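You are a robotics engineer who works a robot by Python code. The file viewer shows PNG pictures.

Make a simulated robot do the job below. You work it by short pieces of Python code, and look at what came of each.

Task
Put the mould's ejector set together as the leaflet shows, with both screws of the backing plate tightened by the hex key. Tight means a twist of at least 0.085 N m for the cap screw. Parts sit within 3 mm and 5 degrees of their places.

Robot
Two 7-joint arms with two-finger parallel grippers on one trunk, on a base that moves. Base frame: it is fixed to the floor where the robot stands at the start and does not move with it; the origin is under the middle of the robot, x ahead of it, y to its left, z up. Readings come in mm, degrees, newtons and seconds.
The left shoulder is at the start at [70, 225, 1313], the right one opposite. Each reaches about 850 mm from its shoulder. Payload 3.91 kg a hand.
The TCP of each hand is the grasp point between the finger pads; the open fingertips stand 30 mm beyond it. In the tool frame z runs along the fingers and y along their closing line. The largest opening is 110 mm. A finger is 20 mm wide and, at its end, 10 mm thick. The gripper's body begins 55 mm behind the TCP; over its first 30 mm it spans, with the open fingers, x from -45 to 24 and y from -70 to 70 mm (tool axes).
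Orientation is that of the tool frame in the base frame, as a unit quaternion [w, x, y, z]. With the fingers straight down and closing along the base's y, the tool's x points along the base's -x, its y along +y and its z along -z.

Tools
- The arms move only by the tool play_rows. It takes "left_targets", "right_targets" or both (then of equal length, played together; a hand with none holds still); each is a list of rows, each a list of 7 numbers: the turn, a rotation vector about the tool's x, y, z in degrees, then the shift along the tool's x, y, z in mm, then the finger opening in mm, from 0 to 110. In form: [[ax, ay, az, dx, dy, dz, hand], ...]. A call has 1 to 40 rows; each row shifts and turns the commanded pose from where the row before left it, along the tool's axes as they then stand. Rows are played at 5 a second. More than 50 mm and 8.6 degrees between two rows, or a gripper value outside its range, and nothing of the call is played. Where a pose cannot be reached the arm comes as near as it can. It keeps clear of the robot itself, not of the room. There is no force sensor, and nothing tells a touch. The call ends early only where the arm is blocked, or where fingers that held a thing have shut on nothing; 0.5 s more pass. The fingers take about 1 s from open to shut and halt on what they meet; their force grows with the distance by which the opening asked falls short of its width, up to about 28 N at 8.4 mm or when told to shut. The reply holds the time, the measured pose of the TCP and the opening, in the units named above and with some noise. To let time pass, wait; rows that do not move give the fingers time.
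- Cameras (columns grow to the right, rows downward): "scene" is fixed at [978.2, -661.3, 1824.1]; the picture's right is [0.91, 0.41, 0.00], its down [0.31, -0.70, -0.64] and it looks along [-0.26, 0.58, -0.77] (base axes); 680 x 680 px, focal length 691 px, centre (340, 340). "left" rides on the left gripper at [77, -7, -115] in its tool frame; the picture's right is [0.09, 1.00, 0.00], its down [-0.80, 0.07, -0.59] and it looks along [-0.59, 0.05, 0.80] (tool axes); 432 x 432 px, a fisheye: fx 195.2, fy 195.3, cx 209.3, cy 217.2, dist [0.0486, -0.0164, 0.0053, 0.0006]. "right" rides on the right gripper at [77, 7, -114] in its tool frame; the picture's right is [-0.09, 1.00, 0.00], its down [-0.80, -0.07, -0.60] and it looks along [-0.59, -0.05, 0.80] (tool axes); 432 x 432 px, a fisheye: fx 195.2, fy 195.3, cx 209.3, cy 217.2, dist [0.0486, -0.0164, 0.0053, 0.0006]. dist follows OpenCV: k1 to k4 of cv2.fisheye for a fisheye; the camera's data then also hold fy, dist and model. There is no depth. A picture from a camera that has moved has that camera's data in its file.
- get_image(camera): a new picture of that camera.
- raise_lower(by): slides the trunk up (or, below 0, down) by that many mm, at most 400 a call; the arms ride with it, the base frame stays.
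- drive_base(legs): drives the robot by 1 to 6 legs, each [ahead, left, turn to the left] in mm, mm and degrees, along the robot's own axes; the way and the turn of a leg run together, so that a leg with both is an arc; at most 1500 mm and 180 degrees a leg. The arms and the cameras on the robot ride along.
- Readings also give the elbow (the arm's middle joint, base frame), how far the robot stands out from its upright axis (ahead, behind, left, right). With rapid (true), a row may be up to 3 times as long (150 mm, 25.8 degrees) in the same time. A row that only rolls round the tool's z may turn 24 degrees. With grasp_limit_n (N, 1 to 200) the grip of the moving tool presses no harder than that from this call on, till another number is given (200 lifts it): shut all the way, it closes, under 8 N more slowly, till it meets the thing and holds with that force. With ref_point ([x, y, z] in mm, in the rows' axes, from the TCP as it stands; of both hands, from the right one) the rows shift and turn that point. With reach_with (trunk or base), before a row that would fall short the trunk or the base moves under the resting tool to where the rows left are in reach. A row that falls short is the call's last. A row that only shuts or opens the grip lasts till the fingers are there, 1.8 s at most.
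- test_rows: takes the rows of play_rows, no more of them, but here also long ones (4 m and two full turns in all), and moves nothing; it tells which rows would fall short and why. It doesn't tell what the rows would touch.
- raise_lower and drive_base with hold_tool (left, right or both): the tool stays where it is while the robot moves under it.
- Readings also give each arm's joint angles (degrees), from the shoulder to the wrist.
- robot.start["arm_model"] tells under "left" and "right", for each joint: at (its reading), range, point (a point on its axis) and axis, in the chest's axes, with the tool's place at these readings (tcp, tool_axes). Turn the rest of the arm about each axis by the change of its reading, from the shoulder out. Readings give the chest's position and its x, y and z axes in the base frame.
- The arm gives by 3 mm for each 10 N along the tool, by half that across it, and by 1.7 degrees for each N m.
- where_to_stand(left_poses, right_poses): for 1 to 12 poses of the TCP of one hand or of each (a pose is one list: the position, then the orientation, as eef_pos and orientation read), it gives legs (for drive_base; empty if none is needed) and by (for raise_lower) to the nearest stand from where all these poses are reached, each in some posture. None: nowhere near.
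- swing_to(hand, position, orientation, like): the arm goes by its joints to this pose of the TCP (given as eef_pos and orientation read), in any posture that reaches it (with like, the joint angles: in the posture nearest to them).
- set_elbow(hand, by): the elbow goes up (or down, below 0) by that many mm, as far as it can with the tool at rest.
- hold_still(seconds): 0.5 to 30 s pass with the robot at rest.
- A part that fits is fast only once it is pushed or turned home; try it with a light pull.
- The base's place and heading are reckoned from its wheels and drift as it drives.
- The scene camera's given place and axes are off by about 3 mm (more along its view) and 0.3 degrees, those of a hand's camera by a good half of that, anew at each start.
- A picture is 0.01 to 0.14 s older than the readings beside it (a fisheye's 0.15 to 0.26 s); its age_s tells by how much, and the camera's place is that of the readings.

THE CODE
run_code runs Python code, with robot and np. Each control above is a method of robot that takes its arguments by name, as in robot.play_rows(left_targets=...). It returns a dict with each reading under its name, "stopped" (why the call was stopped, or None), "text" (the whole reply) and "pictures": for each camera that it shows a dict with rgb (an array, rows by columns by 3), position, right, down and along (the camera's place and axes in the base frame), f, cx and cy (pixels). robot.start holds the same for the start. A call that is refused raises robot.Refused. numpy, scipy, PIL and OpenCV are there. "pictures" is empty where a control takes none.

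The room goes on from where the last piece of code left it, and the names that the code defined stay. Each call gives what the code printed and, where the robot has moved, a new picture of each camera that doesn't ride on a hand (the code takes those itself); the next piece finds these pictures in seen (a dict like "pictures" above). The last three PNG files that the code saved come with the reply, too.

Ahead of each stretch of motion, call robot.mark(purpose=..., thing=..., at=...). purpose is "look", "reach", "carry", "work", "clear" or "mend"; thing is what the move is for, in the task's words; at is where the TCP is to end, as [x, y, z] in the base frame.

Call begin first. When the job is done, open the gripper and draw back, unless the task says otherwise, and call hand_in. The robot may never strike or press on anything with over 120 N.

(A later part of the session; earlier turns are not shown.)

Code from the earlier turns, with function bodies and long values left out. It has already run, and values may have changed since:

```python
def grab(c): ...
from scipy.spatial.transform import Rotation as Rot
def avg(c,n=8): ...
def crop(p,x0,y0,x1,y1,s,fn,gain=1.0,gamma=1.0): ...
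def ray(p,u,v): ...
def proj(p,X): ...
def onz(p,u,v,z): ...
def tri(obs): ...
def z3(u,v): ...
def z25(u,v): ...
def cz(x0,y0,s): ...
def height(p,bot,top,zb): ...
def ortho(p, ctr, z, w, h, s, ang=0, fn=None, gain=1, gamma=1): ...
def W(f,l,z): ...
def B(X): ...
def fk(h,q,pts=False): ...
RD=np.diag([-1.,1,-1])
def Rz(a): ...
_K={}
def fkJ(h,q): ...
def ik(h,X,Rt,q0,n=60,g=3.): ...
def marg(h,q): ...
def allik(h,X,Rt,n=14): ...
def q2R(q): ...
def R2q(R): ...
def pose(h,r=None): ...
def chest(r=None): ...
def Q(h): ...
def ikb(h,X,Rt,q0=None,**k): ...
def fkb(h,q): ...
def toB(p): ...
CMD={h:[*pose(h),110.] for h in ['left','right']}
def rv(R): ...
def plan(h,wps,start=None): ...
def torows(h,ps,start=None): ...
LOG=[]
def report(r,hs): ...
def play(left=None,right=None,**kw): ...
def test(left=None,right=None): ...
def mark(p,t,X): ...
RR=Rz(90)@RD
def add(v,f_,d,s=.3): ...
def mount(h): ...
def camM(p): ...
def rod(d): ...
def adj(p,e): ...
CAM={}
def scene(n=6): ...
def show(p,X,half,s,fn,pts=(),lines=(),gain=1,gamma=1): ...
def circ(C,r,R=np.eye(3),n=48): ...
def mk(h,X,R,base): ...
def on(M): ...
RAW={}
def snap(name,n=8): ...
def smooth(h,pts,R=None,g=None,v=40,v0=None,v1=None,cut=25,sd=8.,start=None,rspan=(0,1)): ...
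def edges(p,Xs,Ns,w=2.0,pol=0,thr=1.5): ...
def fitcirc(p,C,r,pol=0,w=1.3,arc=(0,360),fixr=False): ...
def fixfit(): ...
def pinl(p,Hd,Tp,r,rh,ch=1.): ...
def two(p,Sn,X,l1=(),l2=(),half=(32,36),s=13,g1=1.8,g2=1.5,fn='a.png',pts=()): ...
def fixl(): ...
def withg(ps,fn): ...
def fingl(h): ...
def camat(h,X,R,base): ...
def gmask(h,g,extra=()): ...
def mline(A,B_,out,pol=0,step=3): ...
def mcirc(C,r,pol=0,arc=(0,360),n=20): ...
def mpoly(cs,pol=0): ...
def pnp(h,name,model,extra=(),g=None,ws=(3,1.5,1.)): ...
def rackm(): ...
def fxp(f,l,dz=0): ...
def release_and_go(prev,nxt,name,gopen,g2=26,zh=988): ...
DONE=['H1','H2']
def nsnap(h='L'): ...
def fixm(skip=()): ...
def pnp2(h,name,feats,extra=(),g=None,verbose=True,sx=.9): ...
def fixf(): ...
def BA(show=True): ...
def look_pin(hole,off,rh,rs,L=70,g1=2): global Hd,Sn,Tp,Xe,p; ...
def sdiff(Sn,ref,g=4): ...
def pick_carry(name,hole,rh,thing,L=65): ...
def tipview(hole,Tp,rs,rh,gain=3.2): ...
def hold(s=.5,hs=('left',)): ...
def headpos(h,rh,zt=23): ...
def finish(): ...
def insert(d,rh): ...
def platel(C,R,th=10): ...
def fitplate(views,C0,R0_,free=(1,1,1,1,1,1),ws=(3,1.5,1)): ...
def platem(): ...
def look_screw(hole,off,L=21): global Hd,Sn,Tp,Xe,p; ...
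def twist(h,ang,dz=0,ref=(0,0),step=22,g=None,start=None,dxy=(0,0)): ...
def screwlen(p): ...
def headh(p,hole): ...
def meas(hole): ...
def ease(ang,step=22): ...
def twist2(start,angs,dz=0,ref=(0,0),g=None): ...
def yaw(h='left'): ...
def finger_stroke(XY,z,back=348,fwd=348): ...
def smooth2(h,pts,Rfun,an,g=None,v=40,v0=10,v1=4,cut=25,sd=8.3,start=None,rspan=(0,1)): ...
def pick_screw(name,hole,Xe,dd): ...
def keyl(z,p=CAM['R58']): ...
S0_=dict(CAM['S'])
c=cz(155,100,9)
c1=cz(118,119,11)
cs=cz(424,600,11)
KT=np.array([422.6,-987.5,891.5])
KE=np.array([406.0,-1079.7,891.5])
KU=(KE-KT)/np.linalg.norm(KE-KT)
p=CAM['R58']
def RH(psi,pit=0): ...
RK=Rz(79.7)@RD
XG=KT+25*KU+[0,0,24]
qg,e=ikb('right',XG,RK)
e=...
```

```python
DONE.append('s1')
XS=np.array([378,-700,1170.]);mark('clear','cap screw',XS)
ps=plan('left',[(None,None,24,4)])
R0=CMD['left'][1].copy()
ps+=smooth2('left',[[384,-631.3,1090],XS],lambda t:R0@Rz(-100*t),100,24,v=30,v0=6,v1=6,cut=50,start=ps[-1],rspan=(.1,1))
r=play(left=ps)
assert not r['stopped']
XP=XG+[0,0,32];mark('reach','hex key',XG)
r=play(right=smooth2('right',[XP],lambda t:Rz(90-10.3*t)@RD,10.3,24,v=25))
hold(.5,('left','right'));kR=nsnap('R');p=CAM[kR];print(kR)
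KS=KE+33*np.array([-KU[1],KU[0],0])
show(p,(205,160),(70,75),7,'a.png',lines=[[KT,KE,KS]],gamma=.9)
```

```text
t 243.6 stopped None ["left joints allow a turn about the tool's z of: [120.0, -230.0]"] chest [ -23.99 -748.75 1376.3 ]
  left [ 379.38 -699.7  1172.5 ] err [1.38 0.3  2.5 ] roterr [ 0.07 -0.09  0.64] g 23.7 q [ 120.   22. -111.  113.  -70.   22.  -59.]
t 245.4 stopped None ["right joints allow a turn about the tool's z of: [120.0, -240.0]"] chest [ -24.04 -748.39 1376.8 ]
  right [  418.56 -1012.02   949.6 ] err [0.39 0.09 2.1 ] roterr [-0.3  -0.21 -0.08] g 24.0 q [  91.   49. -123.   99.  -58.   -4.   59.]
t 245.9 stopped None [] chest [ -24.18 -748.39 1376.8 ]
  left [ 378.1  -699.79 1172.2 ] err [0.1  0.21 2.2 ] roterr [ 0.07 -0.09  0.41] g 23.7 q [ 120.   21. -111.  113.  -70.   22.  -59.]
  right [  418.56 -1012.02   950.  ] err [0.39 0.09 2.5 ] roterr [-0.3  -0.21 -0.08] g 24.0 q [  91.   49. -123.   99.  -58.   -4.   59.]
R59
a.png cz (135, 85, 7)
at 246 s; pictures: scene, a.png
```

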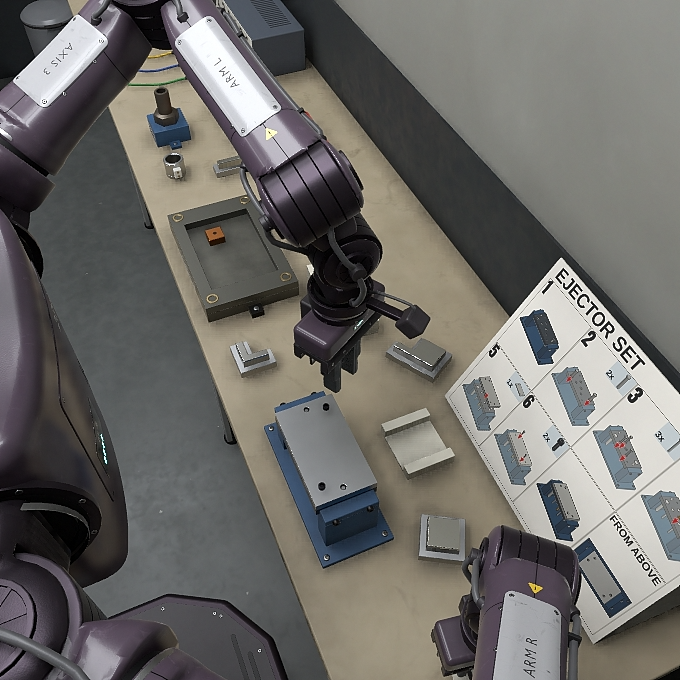

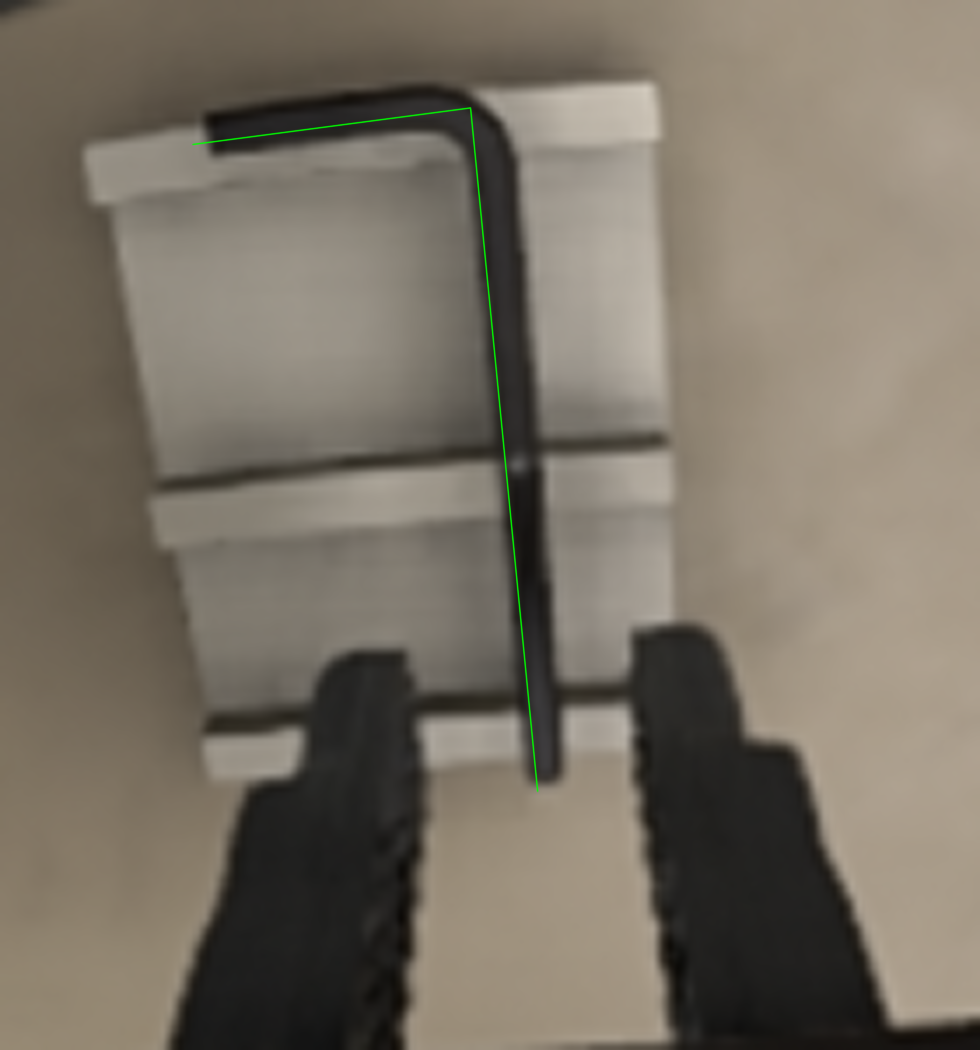

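```python
c2=cz(135,85,7);p59=CAM['R59']
Xr,Rr=pose('right');bias=Xr-CMD['right'][0];Rb=Rr@CMD['right'][1].T
old=[l for l in LOG if l[0]==239.7][0][1]['right'][0]
p58=camat('right',old[0]-bias,Rb.T@old[1],RAW['R58']);print(old[0]-bias,rv(Rb.T@old[1]@RR.T))
for nm,a,b_ in [('tip',(477,826),(545,783)),('elb',(536,222),(490,100)),('sh',(298,204),(208,136)),('c1',(176,187),(82,146)),('c2',(690,228),(655,81)),('m1',(166,508),(150,497)),('m2',(641,546),(672,447))]:
    print(nm,tri([(p58,*c(*a)),(p59,*c2(*b_))]))
for z in (886,889,892):
    A=[onz(p59,*c2(u,v),z) for u,v in [(82,146),(655,81),(150,497),(672,447),(160,547),(673,501)]]
    print(z,[np.linalg.norm(A[i]-A[i+1]).round(1) for i in (0,2,4)])
print('tip RS',tri([(p59,*c2(545,783)),(S0_,*cs(424,553))]))
print('tip RR',tri([(p59,*c2(545,783)),(CAM['R1'],*c1(637,437))]))
print('corner RS',tri([(p59,*c2(211,780)),(S0_,*cs(830,480))]))
for z in (880,883,886):
    A=[onz(p59,*c2(u,v),z) for u,v in [(110,207),(659,143),(157,478),(667,430)]]
    print('floor',z,[np.linalg.norm(A[i]-A[i+1]).round(1) for i in (0,2)])
for z in (890,892,894):print(z,[onz(p59,*c2(u,v),z).round(1) for u,v in [(545,783),(490,100),(208,136),(590,753),(590,706),(590,507),(590,452)]])
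show(p59,(205,190),(45,45),10,'a.png',lines=fingl('right'),gain=1.5,gamma=.8)
```

```text
[  412.44 -1045.42  1020.  ] [ 0.27 -0.05  0.07]
tip (array([ 418.79, -997.44,  908.48]), [array([-0.14, -0.54]), array([0.32, 0.74])])
elb (array([  403.53, -1079.97,   893.05]), [array([ 0.03, -0.01]), array([-0.04,  0.02])])
sh (array([  434.37, -1086.06,   898.71]), [array([-0.27,  0.24]), array([ 0.32, -0.42])])
c1 (array([  450.29, -1089.99,   894.65]), [array([-0.01,  0.01]), array([ 0.01, -0.02])])
c2 (array([  383.81, -1077.44,   891.55]), [array([-0.63,  0.09]), array([ 0.89, -0.3 ])])
m1 (array([  458.56, -1045.29,   894.94]), [array([ 0.09, -0.22]), array([-0.07,  0.33])])
m2 (array([  393.26, -1038.3 ,   909.63]), [array([-0.22,  0.12]), array([ 0.3 , -0.24])])
886 [np.float64(70.1), np.float64(70.0), np.float64(69.9)]
889 [np.float64(68.9), np.float64(68.8), np.float64(68.7)]
892 [np.float64(67.7), np.float64(67.6), np.float64(67.5)]
tip RS (array([ 421.96, -988.44,  892.11]), [array([-0.73,  0.55]), array([-0.49,  0.55])])
tip RR (array([ 422.17, -987.34,  890.01]), [array([-0.68,  0.44]), array([-0.1 , -0.27])])
corner RS (array([ 472.15, -998.21,  883.24]), [array([-0.88,  0.1 ]), array([-0.73,  0.14])])
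floor 880 [np.float64(70.3), np.float64(70.2)]
floor 883 [np.float64(69.1), np.float64(69.1)]
floor 886 [np.float64(68.0), np.float64(67.9)]
890 [array([ 421.4, -987.7,  890. ]), array([  403.6, -1079.9,   890. ]), array([  436.7, -1085.8,   890. ]), array([ 413.9, -990.8,  890. ]), array([ 412.1, -998.2,  890. ]), array([  405.1, -1026.6,   890. ]), array([  403.2, -1033.9,   890. ])]
892 [array([ 421.1, -988.8,  892. ]), array([  403.5, -1079.9,   892. ]), array([  436.2, -1085.8,   892. ]), array([ 413.7, -991.9,  892. ]), array([ 411.9, -999.2,  892. ]), array([  405. , -1027.3,   892. ]), array([  403.2, -1034.5,   892. ])]
894 [array([ 420.8, -990. ,  894. ]), array([  403.5, -1080. ,   894. ]), array([  435.8, -1085.8,   894. ]), array([ 413.5, -993. ,  894. ]), array([  411.8, -1000.2,   894. ]), array([  404.9, -1028. ,   894. ]), array([  403.1, -1035.1,   894. ])]
a.png cz (160, 145, 10)
at 246 s; pictures: a.png
```

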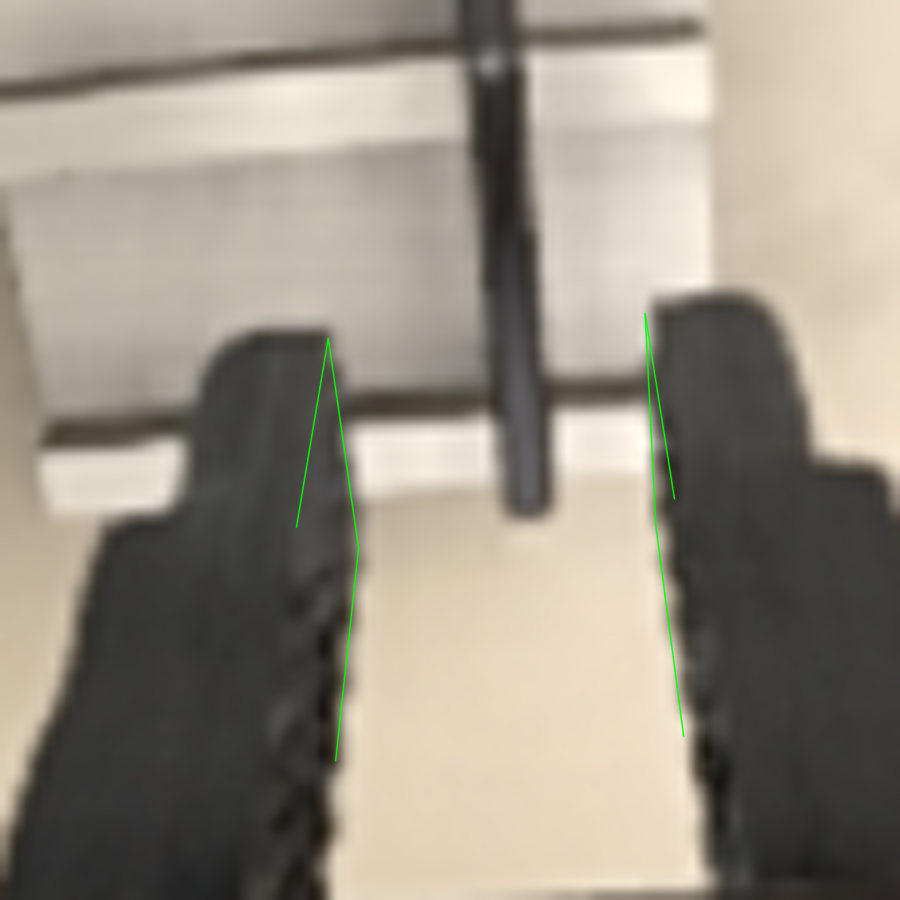

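```python
KT=np.array([421.4,-987.7,890]);KE=np.array([403.6,-1079.9,890]);KU=(KE-KT)/np.linalg.norm(KE-KT);KS=KE+33.6*np.array([-KU[1],KU[0],0])
RK=Rz(79.1)@RD;XG=np.array([417.0,-1012.3,914.5]);mark('reach','hex key',XG)
r=play(right=smooth2('right',[XG+[0,0,18],XG],lambda t:Rz(79.7-.6*t)@RD,1,18,v=10,v0=6,v1=2,cut=5))
hold(.5,('right',));kR=nsnap('R');p=CAM[kR];print(kR)
show(p,(205,150),(75,80),6,'a.png',lines=[[KT,KE,KS]]+fingl('right'),gain=1.3,gamma=.9)
```

```text
t 247.3 stopped None ["right joints allow a turn about the tool's z of: [120.0, -240.0]"] chest [ -24.78 -747.44 1377.2 ]
  right [  417.12 -1012.81   916.8 ] err [ 0.12 -0.51  2.3 ] roterr [-0.14  0.08 -0.04] g 17.9 q [  85.   48. -121.   94.  -55.   -6.   57.]
t 247.8 stopped None [] chest [ -24.92 -747.44 1377.2 ]
  right [  416.77 -1012.72   916.8 ] err [-0.23 -0.42  2.3 ] roterr [-0.14  0.08  0.11] g 17.9 q [  85.   48. -121.   94.  -55.   -6.   57.]
R60
a.png cz (130, 70, 6)
at 248 s; pictures: scene, a.png
```

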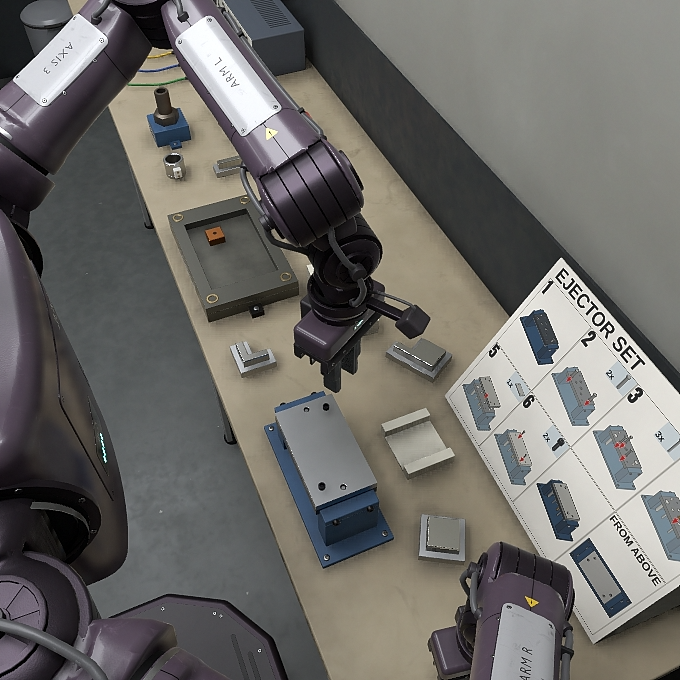

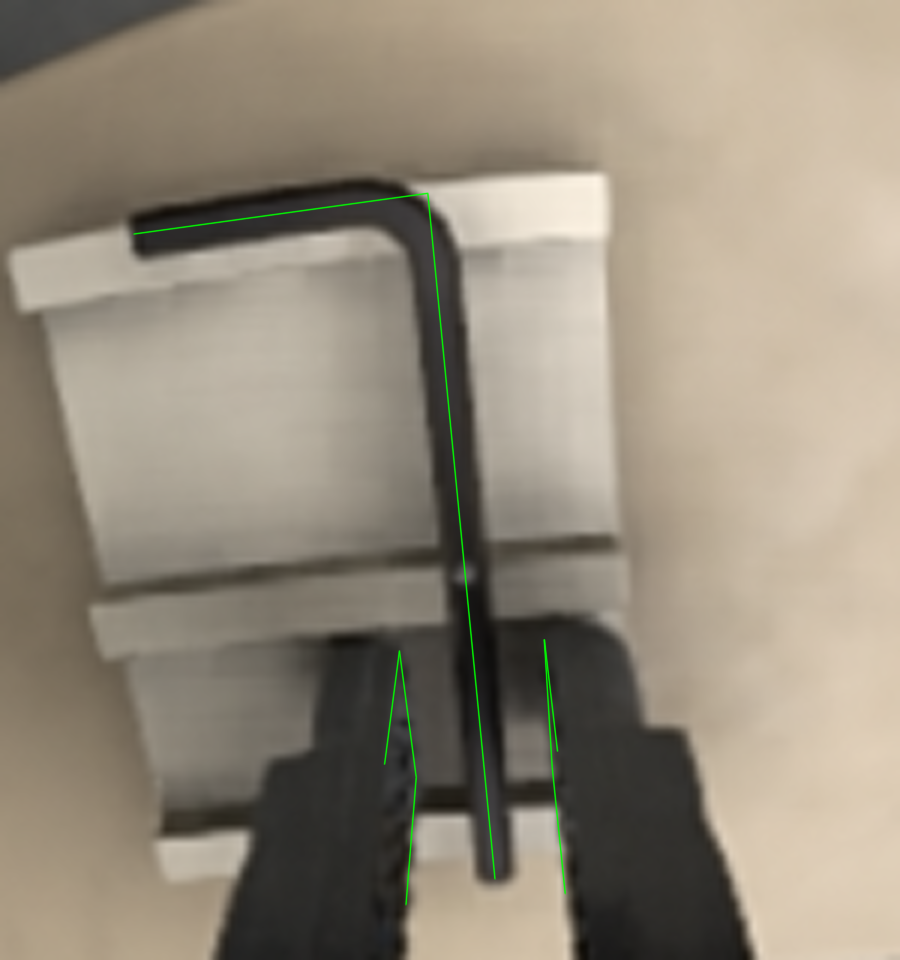

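```python
c3=cz(130,70,6);p60=CAM['R60']
for nm,a,b_ in [('tip',(545,783),(496,883)),('sh',(208,136),(132,238)),('c1',(82,146),(9,255)),('c2',(655,81),(609,175)),('m1',(150,497),(88,606)),('t1',(211,780),(169,882))]:
    print(nm,tri([(p59,*c2(*a)),(p60,*c3(*b_))]))
r=play(right=plan('right',[(None,None,0,1)]),grasp_limit_n=20)
hold(.5,('right',));kR=nsnap('R');p=CAM[kR];print(kR)
show(p,(205,150),(75,80),6,'a.png',lines=[[KT,KE,KS]]+fingl('right'),gain=1.3,gamma=.9)
```

```text
tip (array([ 420.59, -990.52,  895.05]), [array([0.11, 0.01]), array([-0.13, -0.01])])
sh (array([  435.96, -1085.83,   893.23]), [array([-0.  , -0.01]), array([0.  , 0.01])])
c1 (array([  452.45, -1089.88,   887.79]), [array([0.1 , 0.28]), array([-0.13, -0.33])])
c2 (array([  388.08, -1079.67,   936.22]), [array([ 0.14, -0.13]), array([-0.18,  0.18])])
m1 (array([  459.56, -1044.98,   891.92]), [array([-0.14, -0.13]), array([0.17, 0.15])])
t1 (array([  466.49, -1003.13,   894.02]), [array([0.33, 0.14]), array([-0.39, -0.15])])
t 249.2 stopped None ["right joints allow a turn about the tool's z of: [120.0, -240.0]"] chest [ -24.92 -747.44 1377.3 ]
  right [  416.53 -1013.35   916.9 ] err [-0.47 -1.05  2.4 ] roterr [-0.19 -0.17  0.11] g 4.8 q [  85.   48. -121.   95.  -55.   -7.   57.]
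t 249.7 stopped None [] chest [ -25.   -747.51 1377.2 ]
  right [  416.03 -1013.54   918.5 ] err [-0.97 -1.24  4.  ] roterr [-0.19 -0.17 -0.04] g 4.8 q [  85.   48. -121.   94.  -55.   -7.   57.]
R61
a.png cz (130, 70, 6)
at 250 s; pictures: scene, a.png
```

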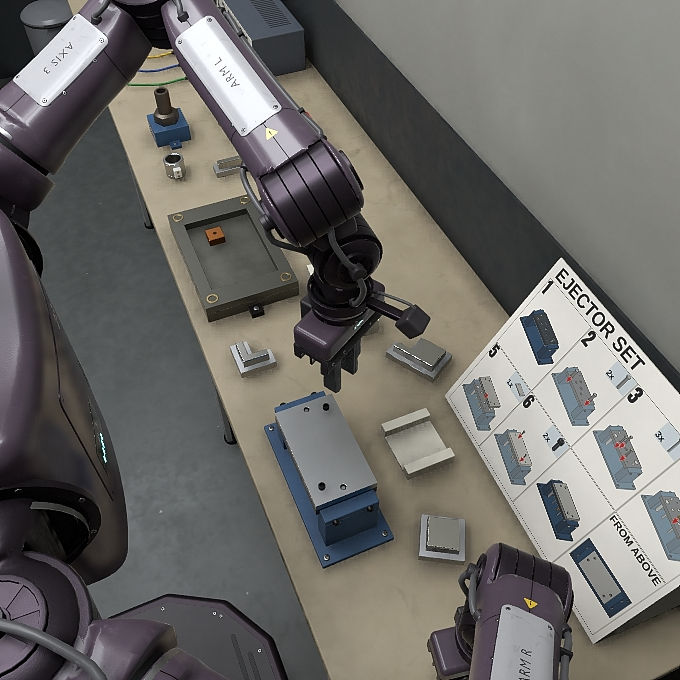

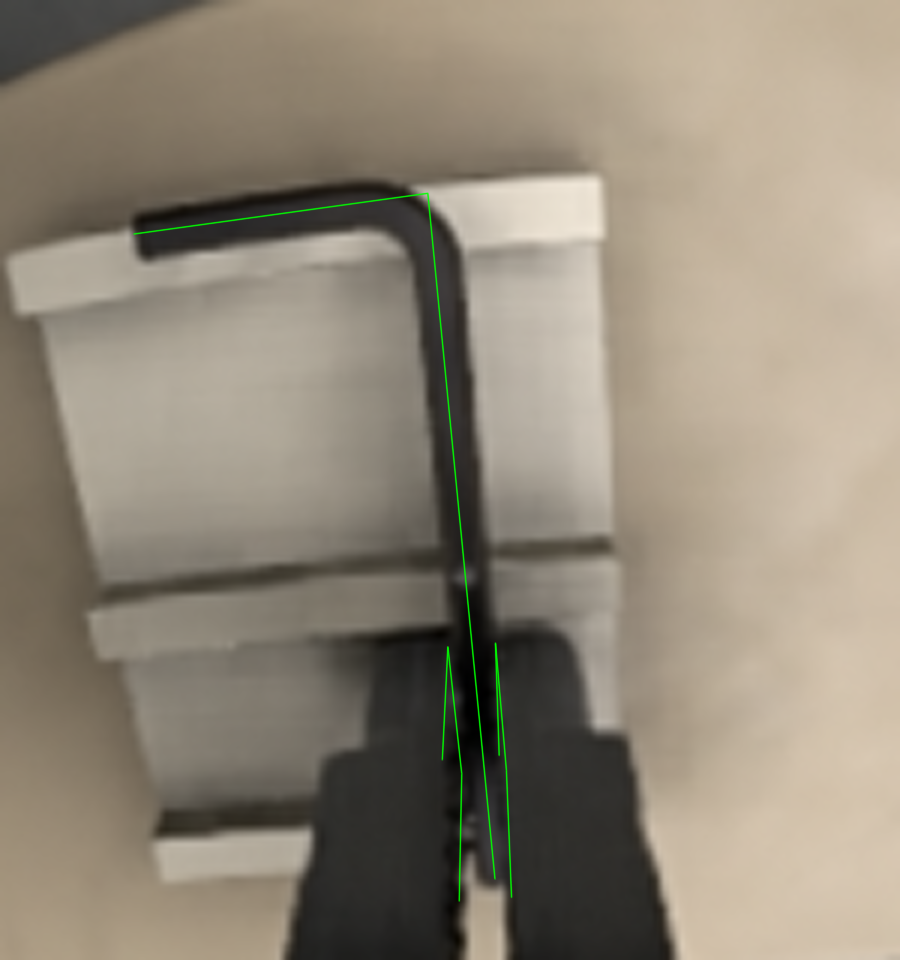

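```python
XH=np.array([360,-872,1050.]);RHO=RH(70)
d=rv(RK.T@RHO);an=np.linalg.norm(d)
ps=smooth2('right',[XG+[0,0,90],XH],lambda t:RK@Rot.from_rotvec(d*t,degrees=True).as_matrix(),an,0,v=25,v0=3,v1=4,cut=50,sd=8,rspan=(.17,1))
print(an,len(ps));r=test(right=ps)
```

```text
173.56871362857453 26
every row is in reach
at 250 s; pictures: scene
```

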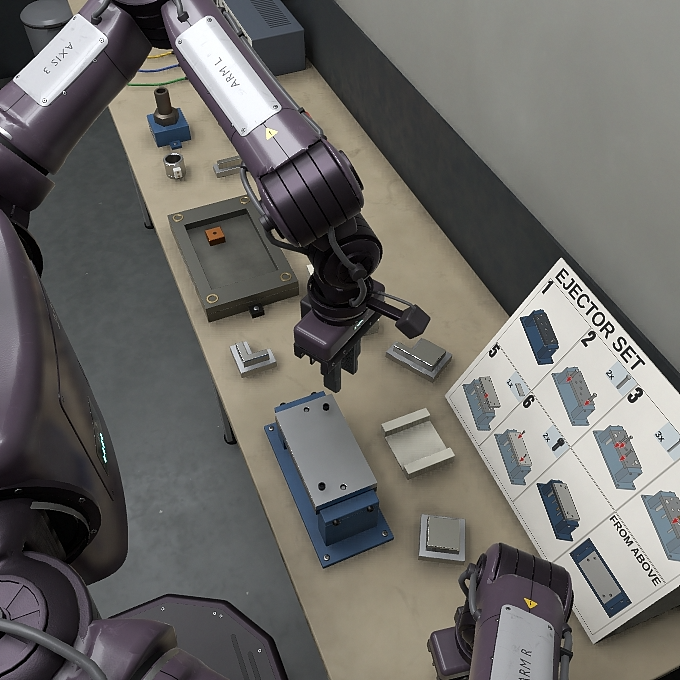

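```python
A=np.array([[X+R@np.array(v) for v in ([110,7,-114],[0,0,-190],[69,-33,24],[-45,70,-55],[-45,-70,-55])] for X,R,g in ps])
print(A.min(0).round(),A.max(0).round())
assert A[:,:,0].max()<560
mark('carry','hex key',XH)
r=play(right=ps,grasp_limit_n=200)
hold(.5,('left','right'));kR=nsnap('R');kL=nsnap('L');Sn=scene();print(kR,kL,B(r['right_elbow']) if 'right_elbow' in r else [k for k in r])
KR=np.array([RK.T@(P_+[0,0,1]-XG) for P_ in (KT,KE,KS)]);print(KR)
KW=XH+KR@RHO.T
show(CAM[kR],(216,170),(150,150),3,'a.png',lines=[KW],gain=1.1,gamma=.9)
show(CAM[kL],(216,216),216,2,'b.png',lines=[KW],gain=1.1,gamma=.9)
show(Sn,KW.mean(0),50,9,'c.png',lines=[KW],gain=1.2,gamma=.9)
```

```text
[[  328. -1119.  1035.]
 [  230. -1051.  1050.]
 [  337. -1086.   897.]
 [  307.  -996.   972.]
 [  271.  -981.   976.]] [[ 389. -982. 1160.]
 [ 417. -999. 1165.]
 [ 473. -838. 1119.]
 [ 407. -948. 1011.]
 [ 494. -888. 1081.]]
t 255.3 stopped None ["right joints allow a turn about the tool's z of: [300.0, -50.0]"] chest [ -25.7  -749.11 1378.4 ]
  right [ 359.12 -872.84 1051.5 ] err [-0.88 -0.84  1.5 ] roterr [-0.3  -0.14  0.06] g 4.4 q [  59.   68. -122.  108.   36.   37. -124.]
t 255.8 stopped None [] chest [ -25.92 -749.31 1378.4 ]
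  left [ 378.24 -699.8  1172.2 ] err [0.24 0.2  2.2 ] roterr [ 0.07 -0.09  0.41] g 23.7 q [ 120.   21. -111.  113.  -70.   22.  -59.]
  right [ 359.18 -873.19 1051.6 ] err [-0.82 -1.19  1.6 ] roterr [-0.3  -0.14  0.06] g 4.4 q [  59.   68. -122.  108.   36.   37. -124.]
R62 L63 [  144.9  -1244.82  1306.5 ]
[[-24.99   0.33  23.5 ]
 [ 68.91   0.38  23.5 ]
 [ 68.93 -33.22  23.5 ]]
a.png cz (66, 20, 3)
b.png cz (0, 0, 2)
c.png cz (324, 455, 9)
at 256 s; pictures: scene, a.png, b.png, c.png
```

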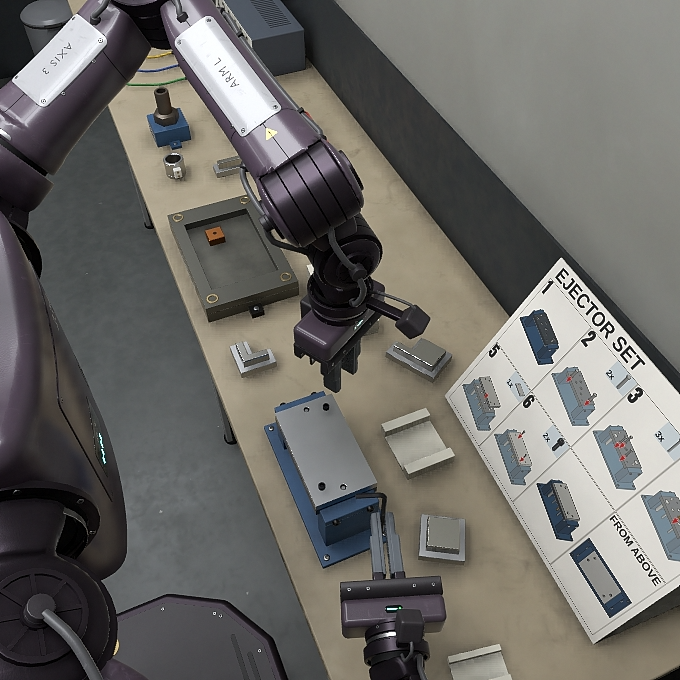

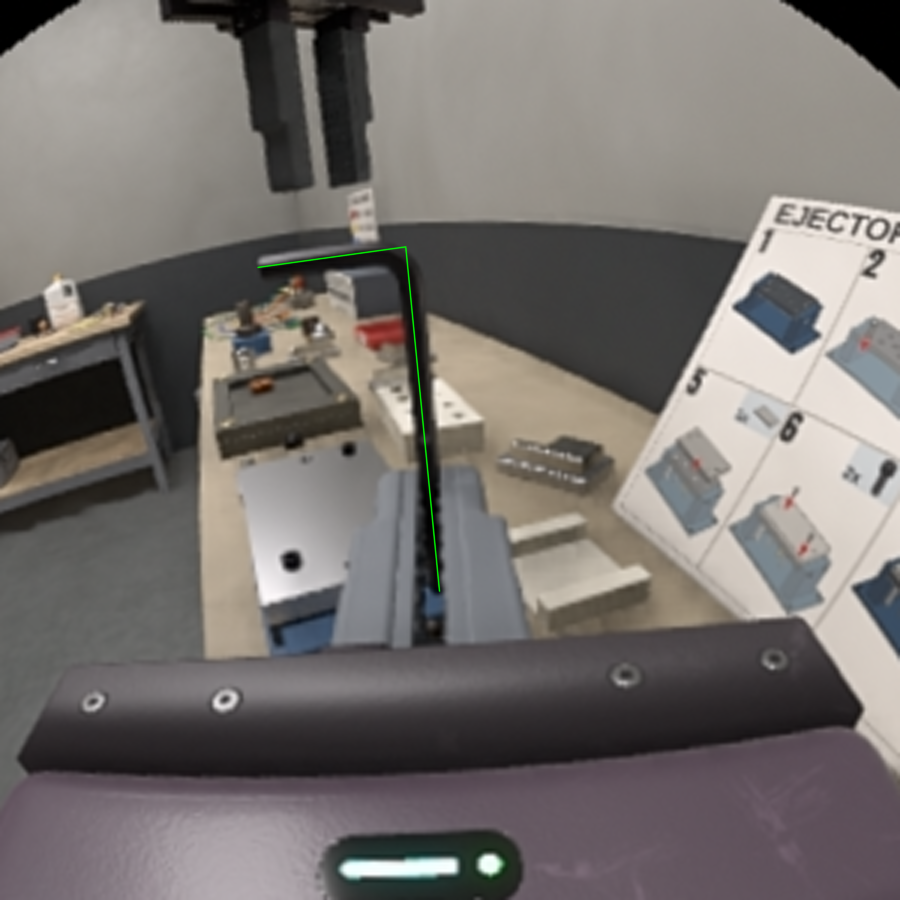

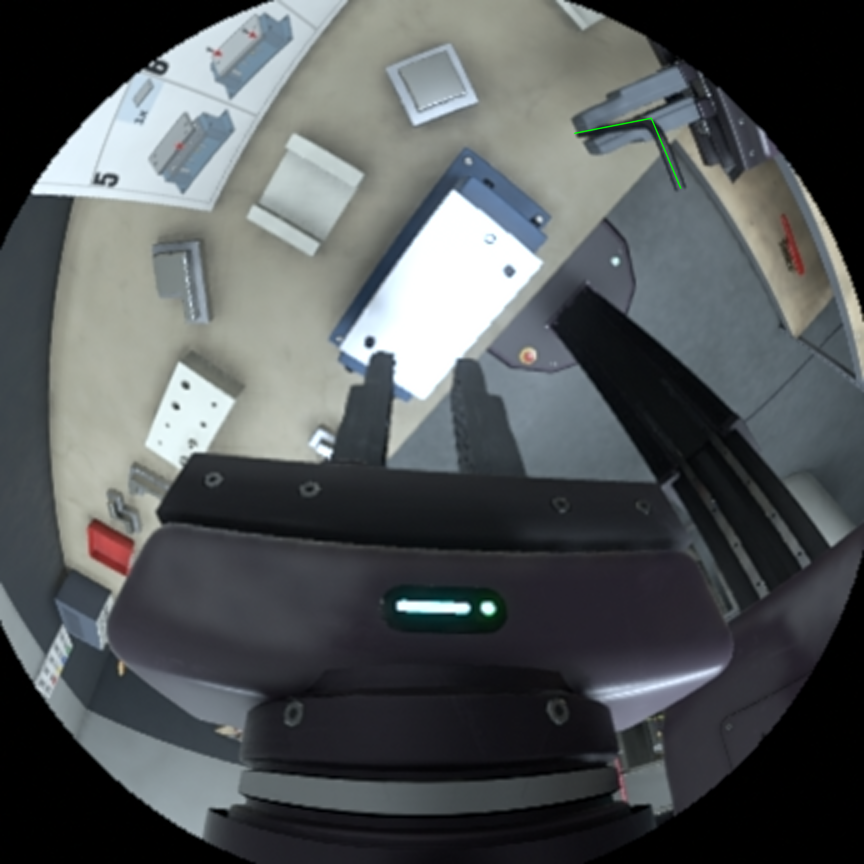

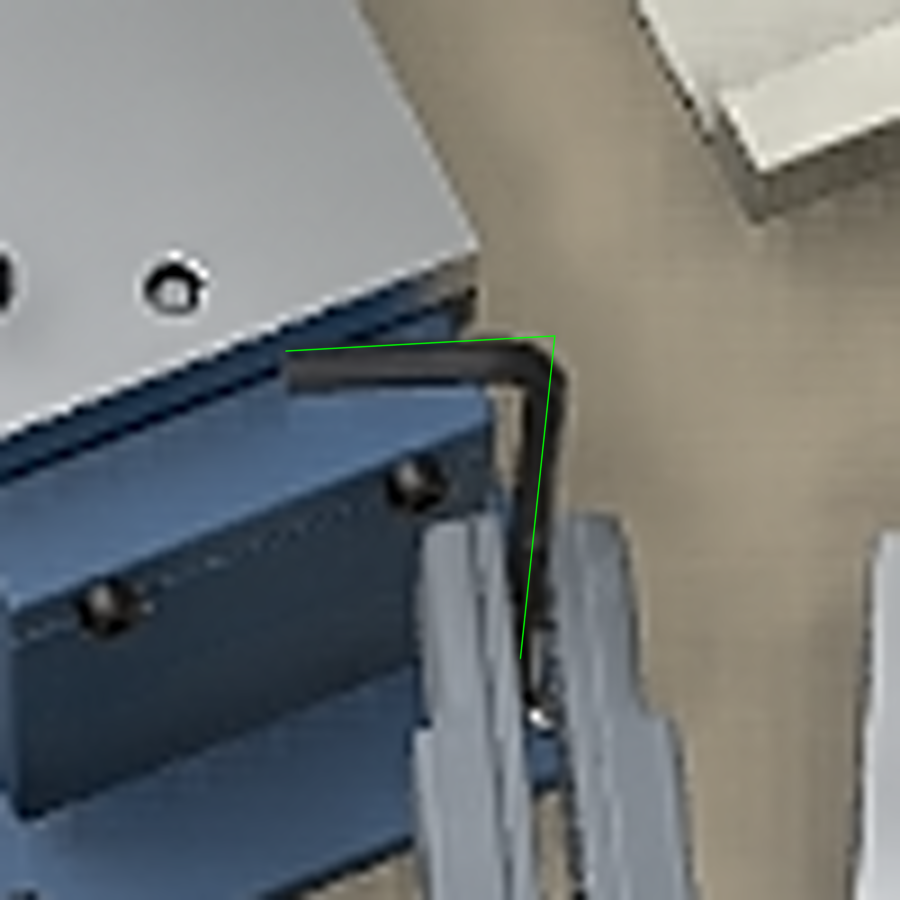

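```python
cS=cz(324,455,9);cR=cz(66,20,3);cL=cz(0,0,2)
E_,e1=tri([(Sn,*cS(548,362)),(CAM['R62'],*cR(409,248))]);S_,e2=tri([(Sn,*cS(288,372)),(CAM['R62'],*cR(259,267))]);print(E_,e1,S_,e2,KW)
RLH=Rz(160)@RD;XL=np.r_[E_[:2],1119.]
mark('reach','hex key',XL)
ps=smooth2('left',[np.r_[XL[:2],1160]],lambda t:Rz(120+40*t)@RD,40,22,v=30,v0=8,v1=4,rspan=(0,.85))
test(left=ps+plan('left',[(XL,None,None,8)],start=ps[-1]))
r=play(left=ps)
hold(.5,('left','right'));kR=nsnap('R');kL=nsnap('L');Sn=scene();print(kR,kL)
KW=np.array([E_-[0,0,94],E_,S_])
show(CAM[kR],(206,90),(90,90),5,'a.png',lines=[KW]+fingl('left'),gain=1.3,gamma=.8)
show(CAM[kL],(211,200),(45,45),10,'b.png',lines=[KW]+fingl('left'),gain=1.3,gamma=.8)
```

```text
[ 367.19 -853.06 1118.53] [array([ 0.9 , -0.14]), array([-1.55,  0.34])] [ 336.51 -841.32 1118.88] [array([ 0.44, -0.19]), array([-0.74,  0.3 ])] [[ 368.35 -850.03 1025.01]
 [ 368.39 -850.05 1118.91]
 [ 336.82 -838.55 1118.93]]
every row is in reach
t 258.2 stopped None ["left joints allow a turn about the tool's z of: [140.0, -190.0]"] chest [ -25.31 -749.97 1378.2 ]
  left [ 368.51 -853.96 1163.2 ] err [ 1.32 -0.9   3.2 ] roterr [ 0.03 -0.16  0.36] g 23.7 q [ 117.   -6. -108.   91.  -68.   26.  -11.]
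t 258.7 stopped None [] chest [ -25.37 -749.76 1378.2 ]
  left [ 368.59 -853.76 1163.2 ] err [ 1.4  -0.69  3.2 ] roterr [-0.06 -0.1   0.24] g 23.7 q [ 117.   -6. -108.   91.  -68.   26.  -11.]
  right [ 358.98 -872.69 1051.6 ] err [-1.02 -0.69  1.6 ] roterr [-0.3  -0.14  0.06] g 4.4 q [  59.   68. -122.  108.   36.   36. -124.]
R64 L65
a.png cz (116, 0, 5)
b.png cz (166, 155, 10)
at 259 s; pictures: scene, a.png, b.png
```

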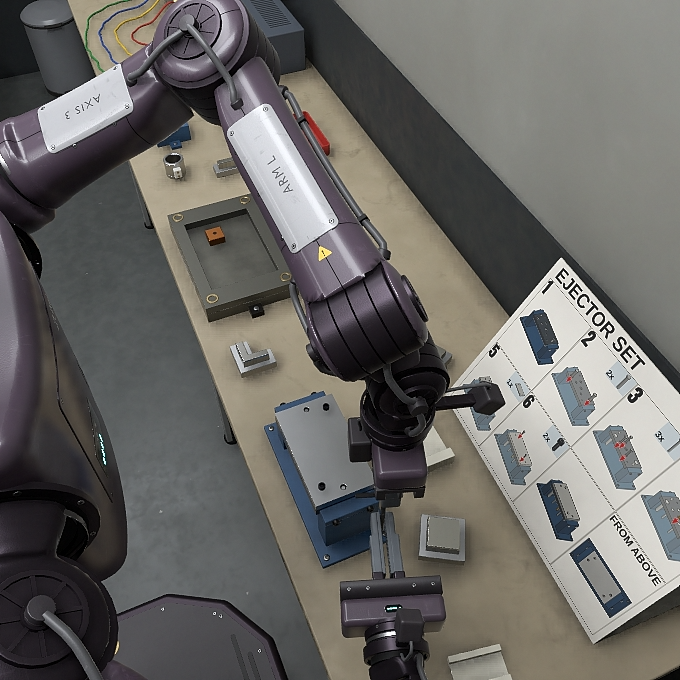

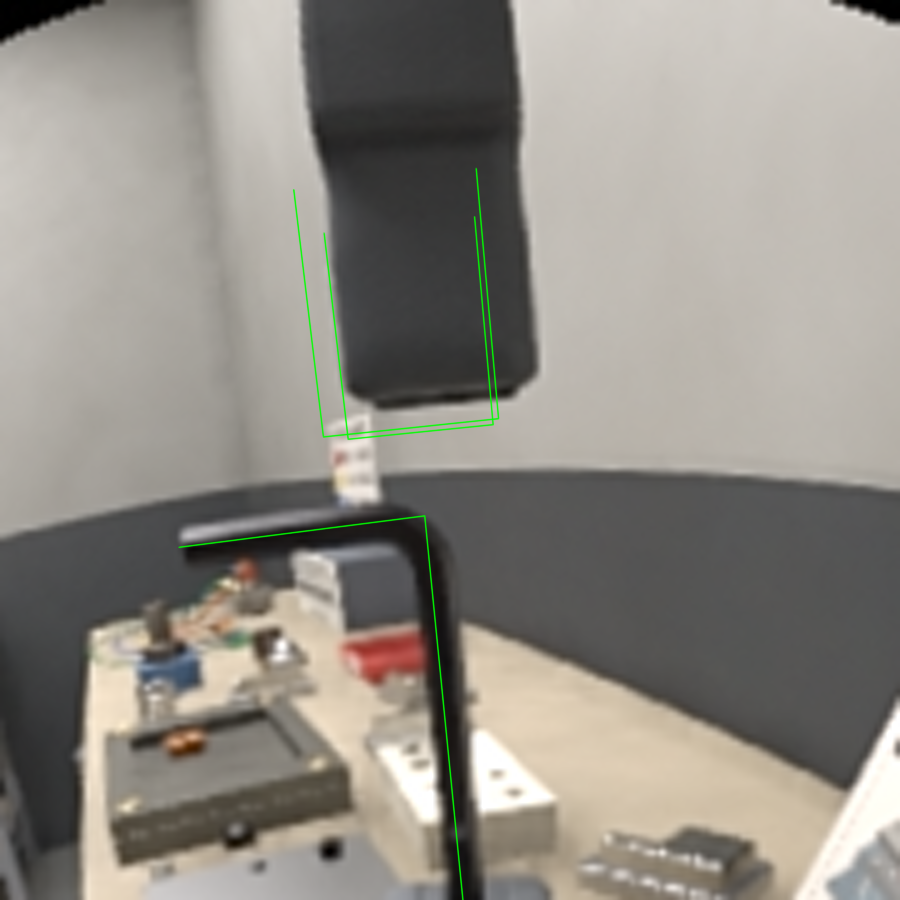

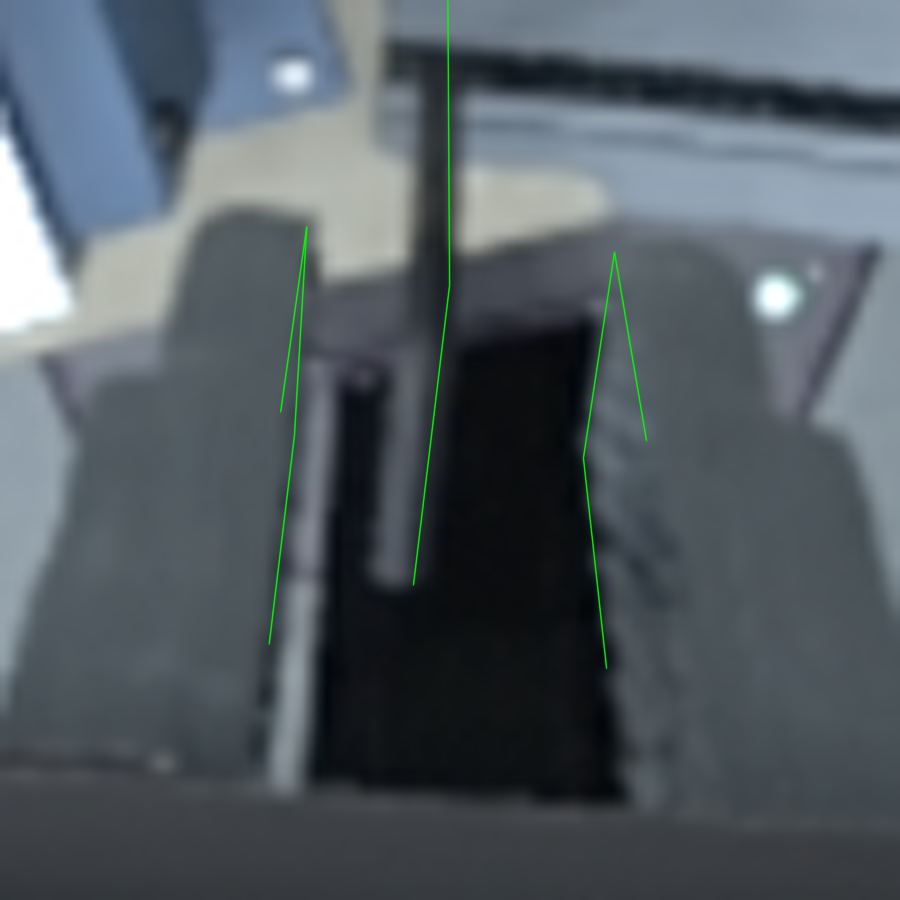

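```python
XL=np.r_[(CMD['left'][0]+RLH@np.array([-3.6,-1.8,0]))[:2],1116.];mark('reach','hex key',XL)
r=play(left=smooth2('left',[XL+[0,0,30],XL],lambda t:RLH,0,16,v=12,v0=5,v1=3,cut=6))
hold(.5,('left','right'));kR=nsnap('R');kL=nsnap('L');print(kR,kL)
KWL=XL+np.array([[0,0,94],[0,0,0],[-33.5,0,0]])@RLH.T
show(CAM[kR],(206,90),(90,90),5,'a.png',lines=[KW],gain=1.3,gamma=.8)
show(CAM[kL],(211,190),(45,55),9,'b.png',lines=[KWL]+fingl('left'),gain=1.3,gamma=.8)
```

```text
t 260.2 stopped None ["left joints allow a turn about the tool's z of: [120.0, -190.0]"] chest [ -25.23 -749.76 1378.2 ]
  left [ 366.74 -850.43 1117.6 ] err [ 2.32 -0.28  1.6 ] roterr [0.22 0.13 0.36] g 17.8 q [ 112.   -7. -111.   92.  -66.   21.  -10.]
t 260.7 stopped None [] chest [ -25.3  -749.69 1378.2 ]
  left [ 366.75 -850.28 1117.8 ] err [ 2.33 -0.14  1.8 ] roterr [0.16 0.03 0.36] g 17.8 q [ 112.   -7. -111.   92.  -66.   21.  -10.]
  right [ 358.98 -872.83 1051.6 ] err [-1.02 -0.83  1.6 ] roterr [-0.3  -0.14  0.06] g 4.4 q [  59.   68. -122.  108.   36.   36. -124.]
R66 L67
a.png cz (116, 0, 5)
b.png cz (166, 135, 9)
at 261 s; pictures: scene, a.png, b.png
```

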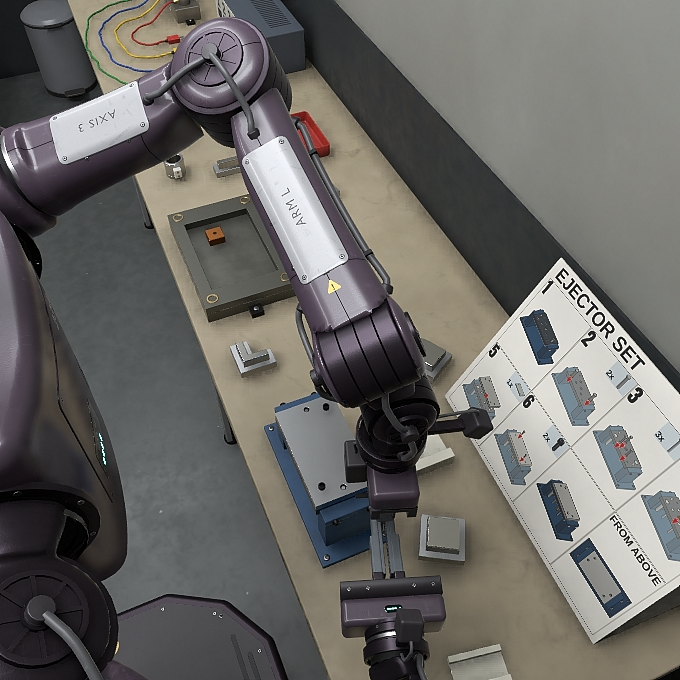

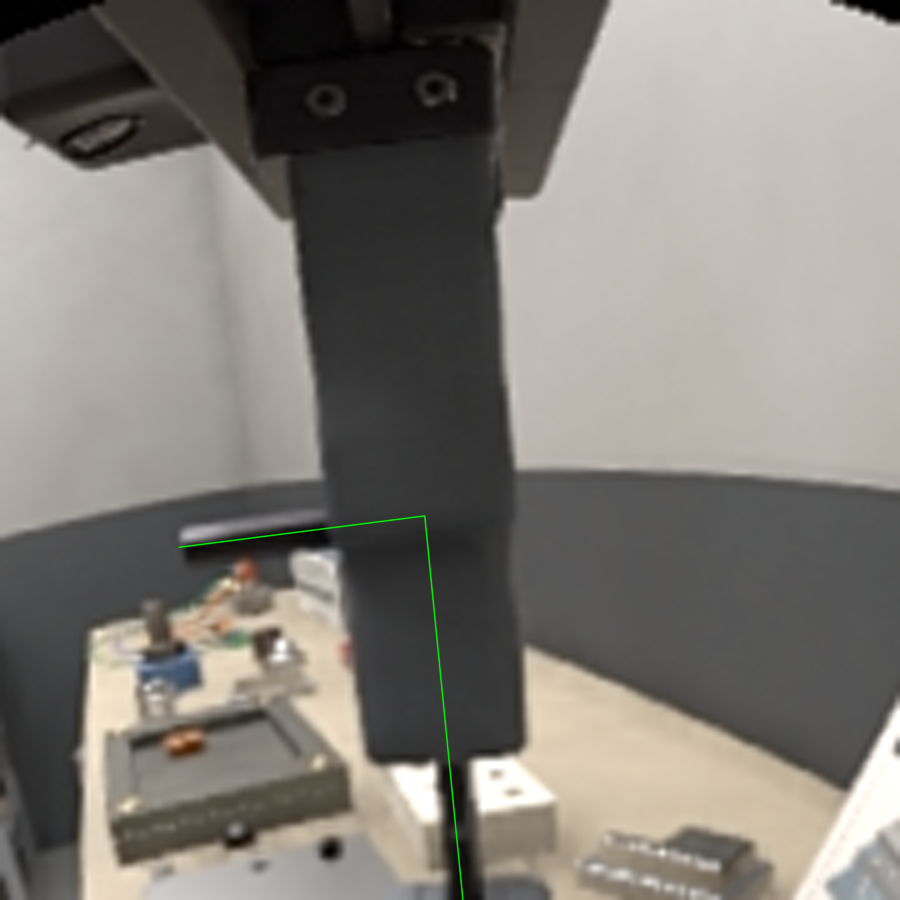

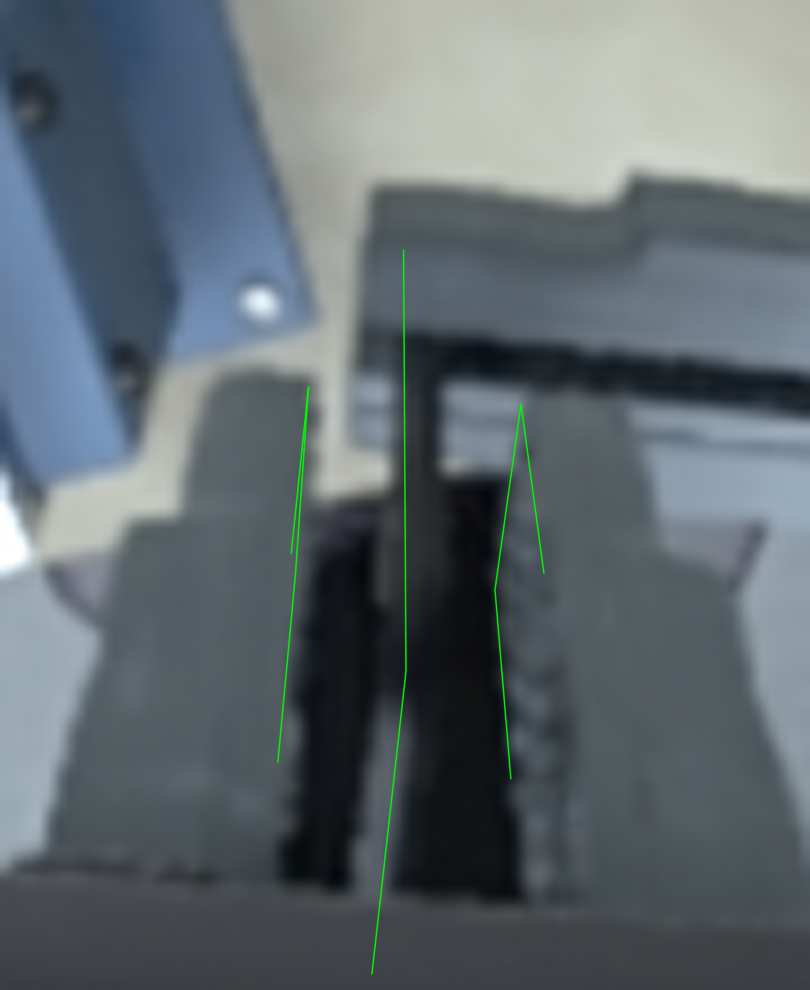

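```python
r=play(left=plan('left',[(None,None,0,1)]),grasp_limit_n=200)
assert 3<r['left_grip_width']<6.5
mark('clear','hex key',XH)
r=play(right=plan('right',[(None,None,16,1)]))
hold(.5,('left','right'));kR=nsnap('R');kL=nsnap('L');print(kR,kL)
HAND=dict(L=pose('left'),R=pose('right'))
show(CAM[kR],(206,120),(90,110),4.5,'a.png',lines=[KW],gain=1.3,gamma=.8)
show(CAM[kL],(211,190),(45,55),9,'b.png',lines=[KWL],gain=1.3,gamma=.8)
```

```text
t 261.8 stopped None ["left joints allow a turn about the tool's z of: [120.0, -190.0]"] chest [ -25.23 -749.76 1378.2 ]
  left [ 366.36 -851.19 1116.4 ] err [ 1.94 -1.05  0.4 ] roterr [-0.38 -0.16  0.36] g 4.6 q [ 112.   -7. -111.   92.  -65.   20.  -10.]
t 262.5 stopped None ["right joints allow a turn about the tool's z of: [300.0, -50.0]"] chest [ -25.37 -749.76 1378.2 ]
  right [ 358.89 -873.18 1051.1 ] err [-1.11 -1.18  1.1 ] roterr [-0.13 -0.19 -0.01] g 15.6 q [  59.   68. -122.  108.   36.   36. -124.]
t 263.0 stopped None [] chest [ -25.3  -749.69 1378.2 ]
  left [ 366.58 -850.84 1116.4 ] err [ 2.16 -0.7   0.4 ] roterr [-0.13 -0.19  0.47] g 4.6 q [ 112.   -7. -111.   92.  -65.   21.  -10.]
  right [ 358.97 -873.11 1051.1 ] err [-1.03 -1.11  1.1 ] roterr [-0.19 -0.29 -0.12] g 15.6 q [  59.   68. -122.  108.   36.   36. -124.]
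R68 L69
a.png cz (116, 10, 4.5)
b.png cz (166, 135, 9)
at 263 s; pictures: scene, a.png, b.png
```

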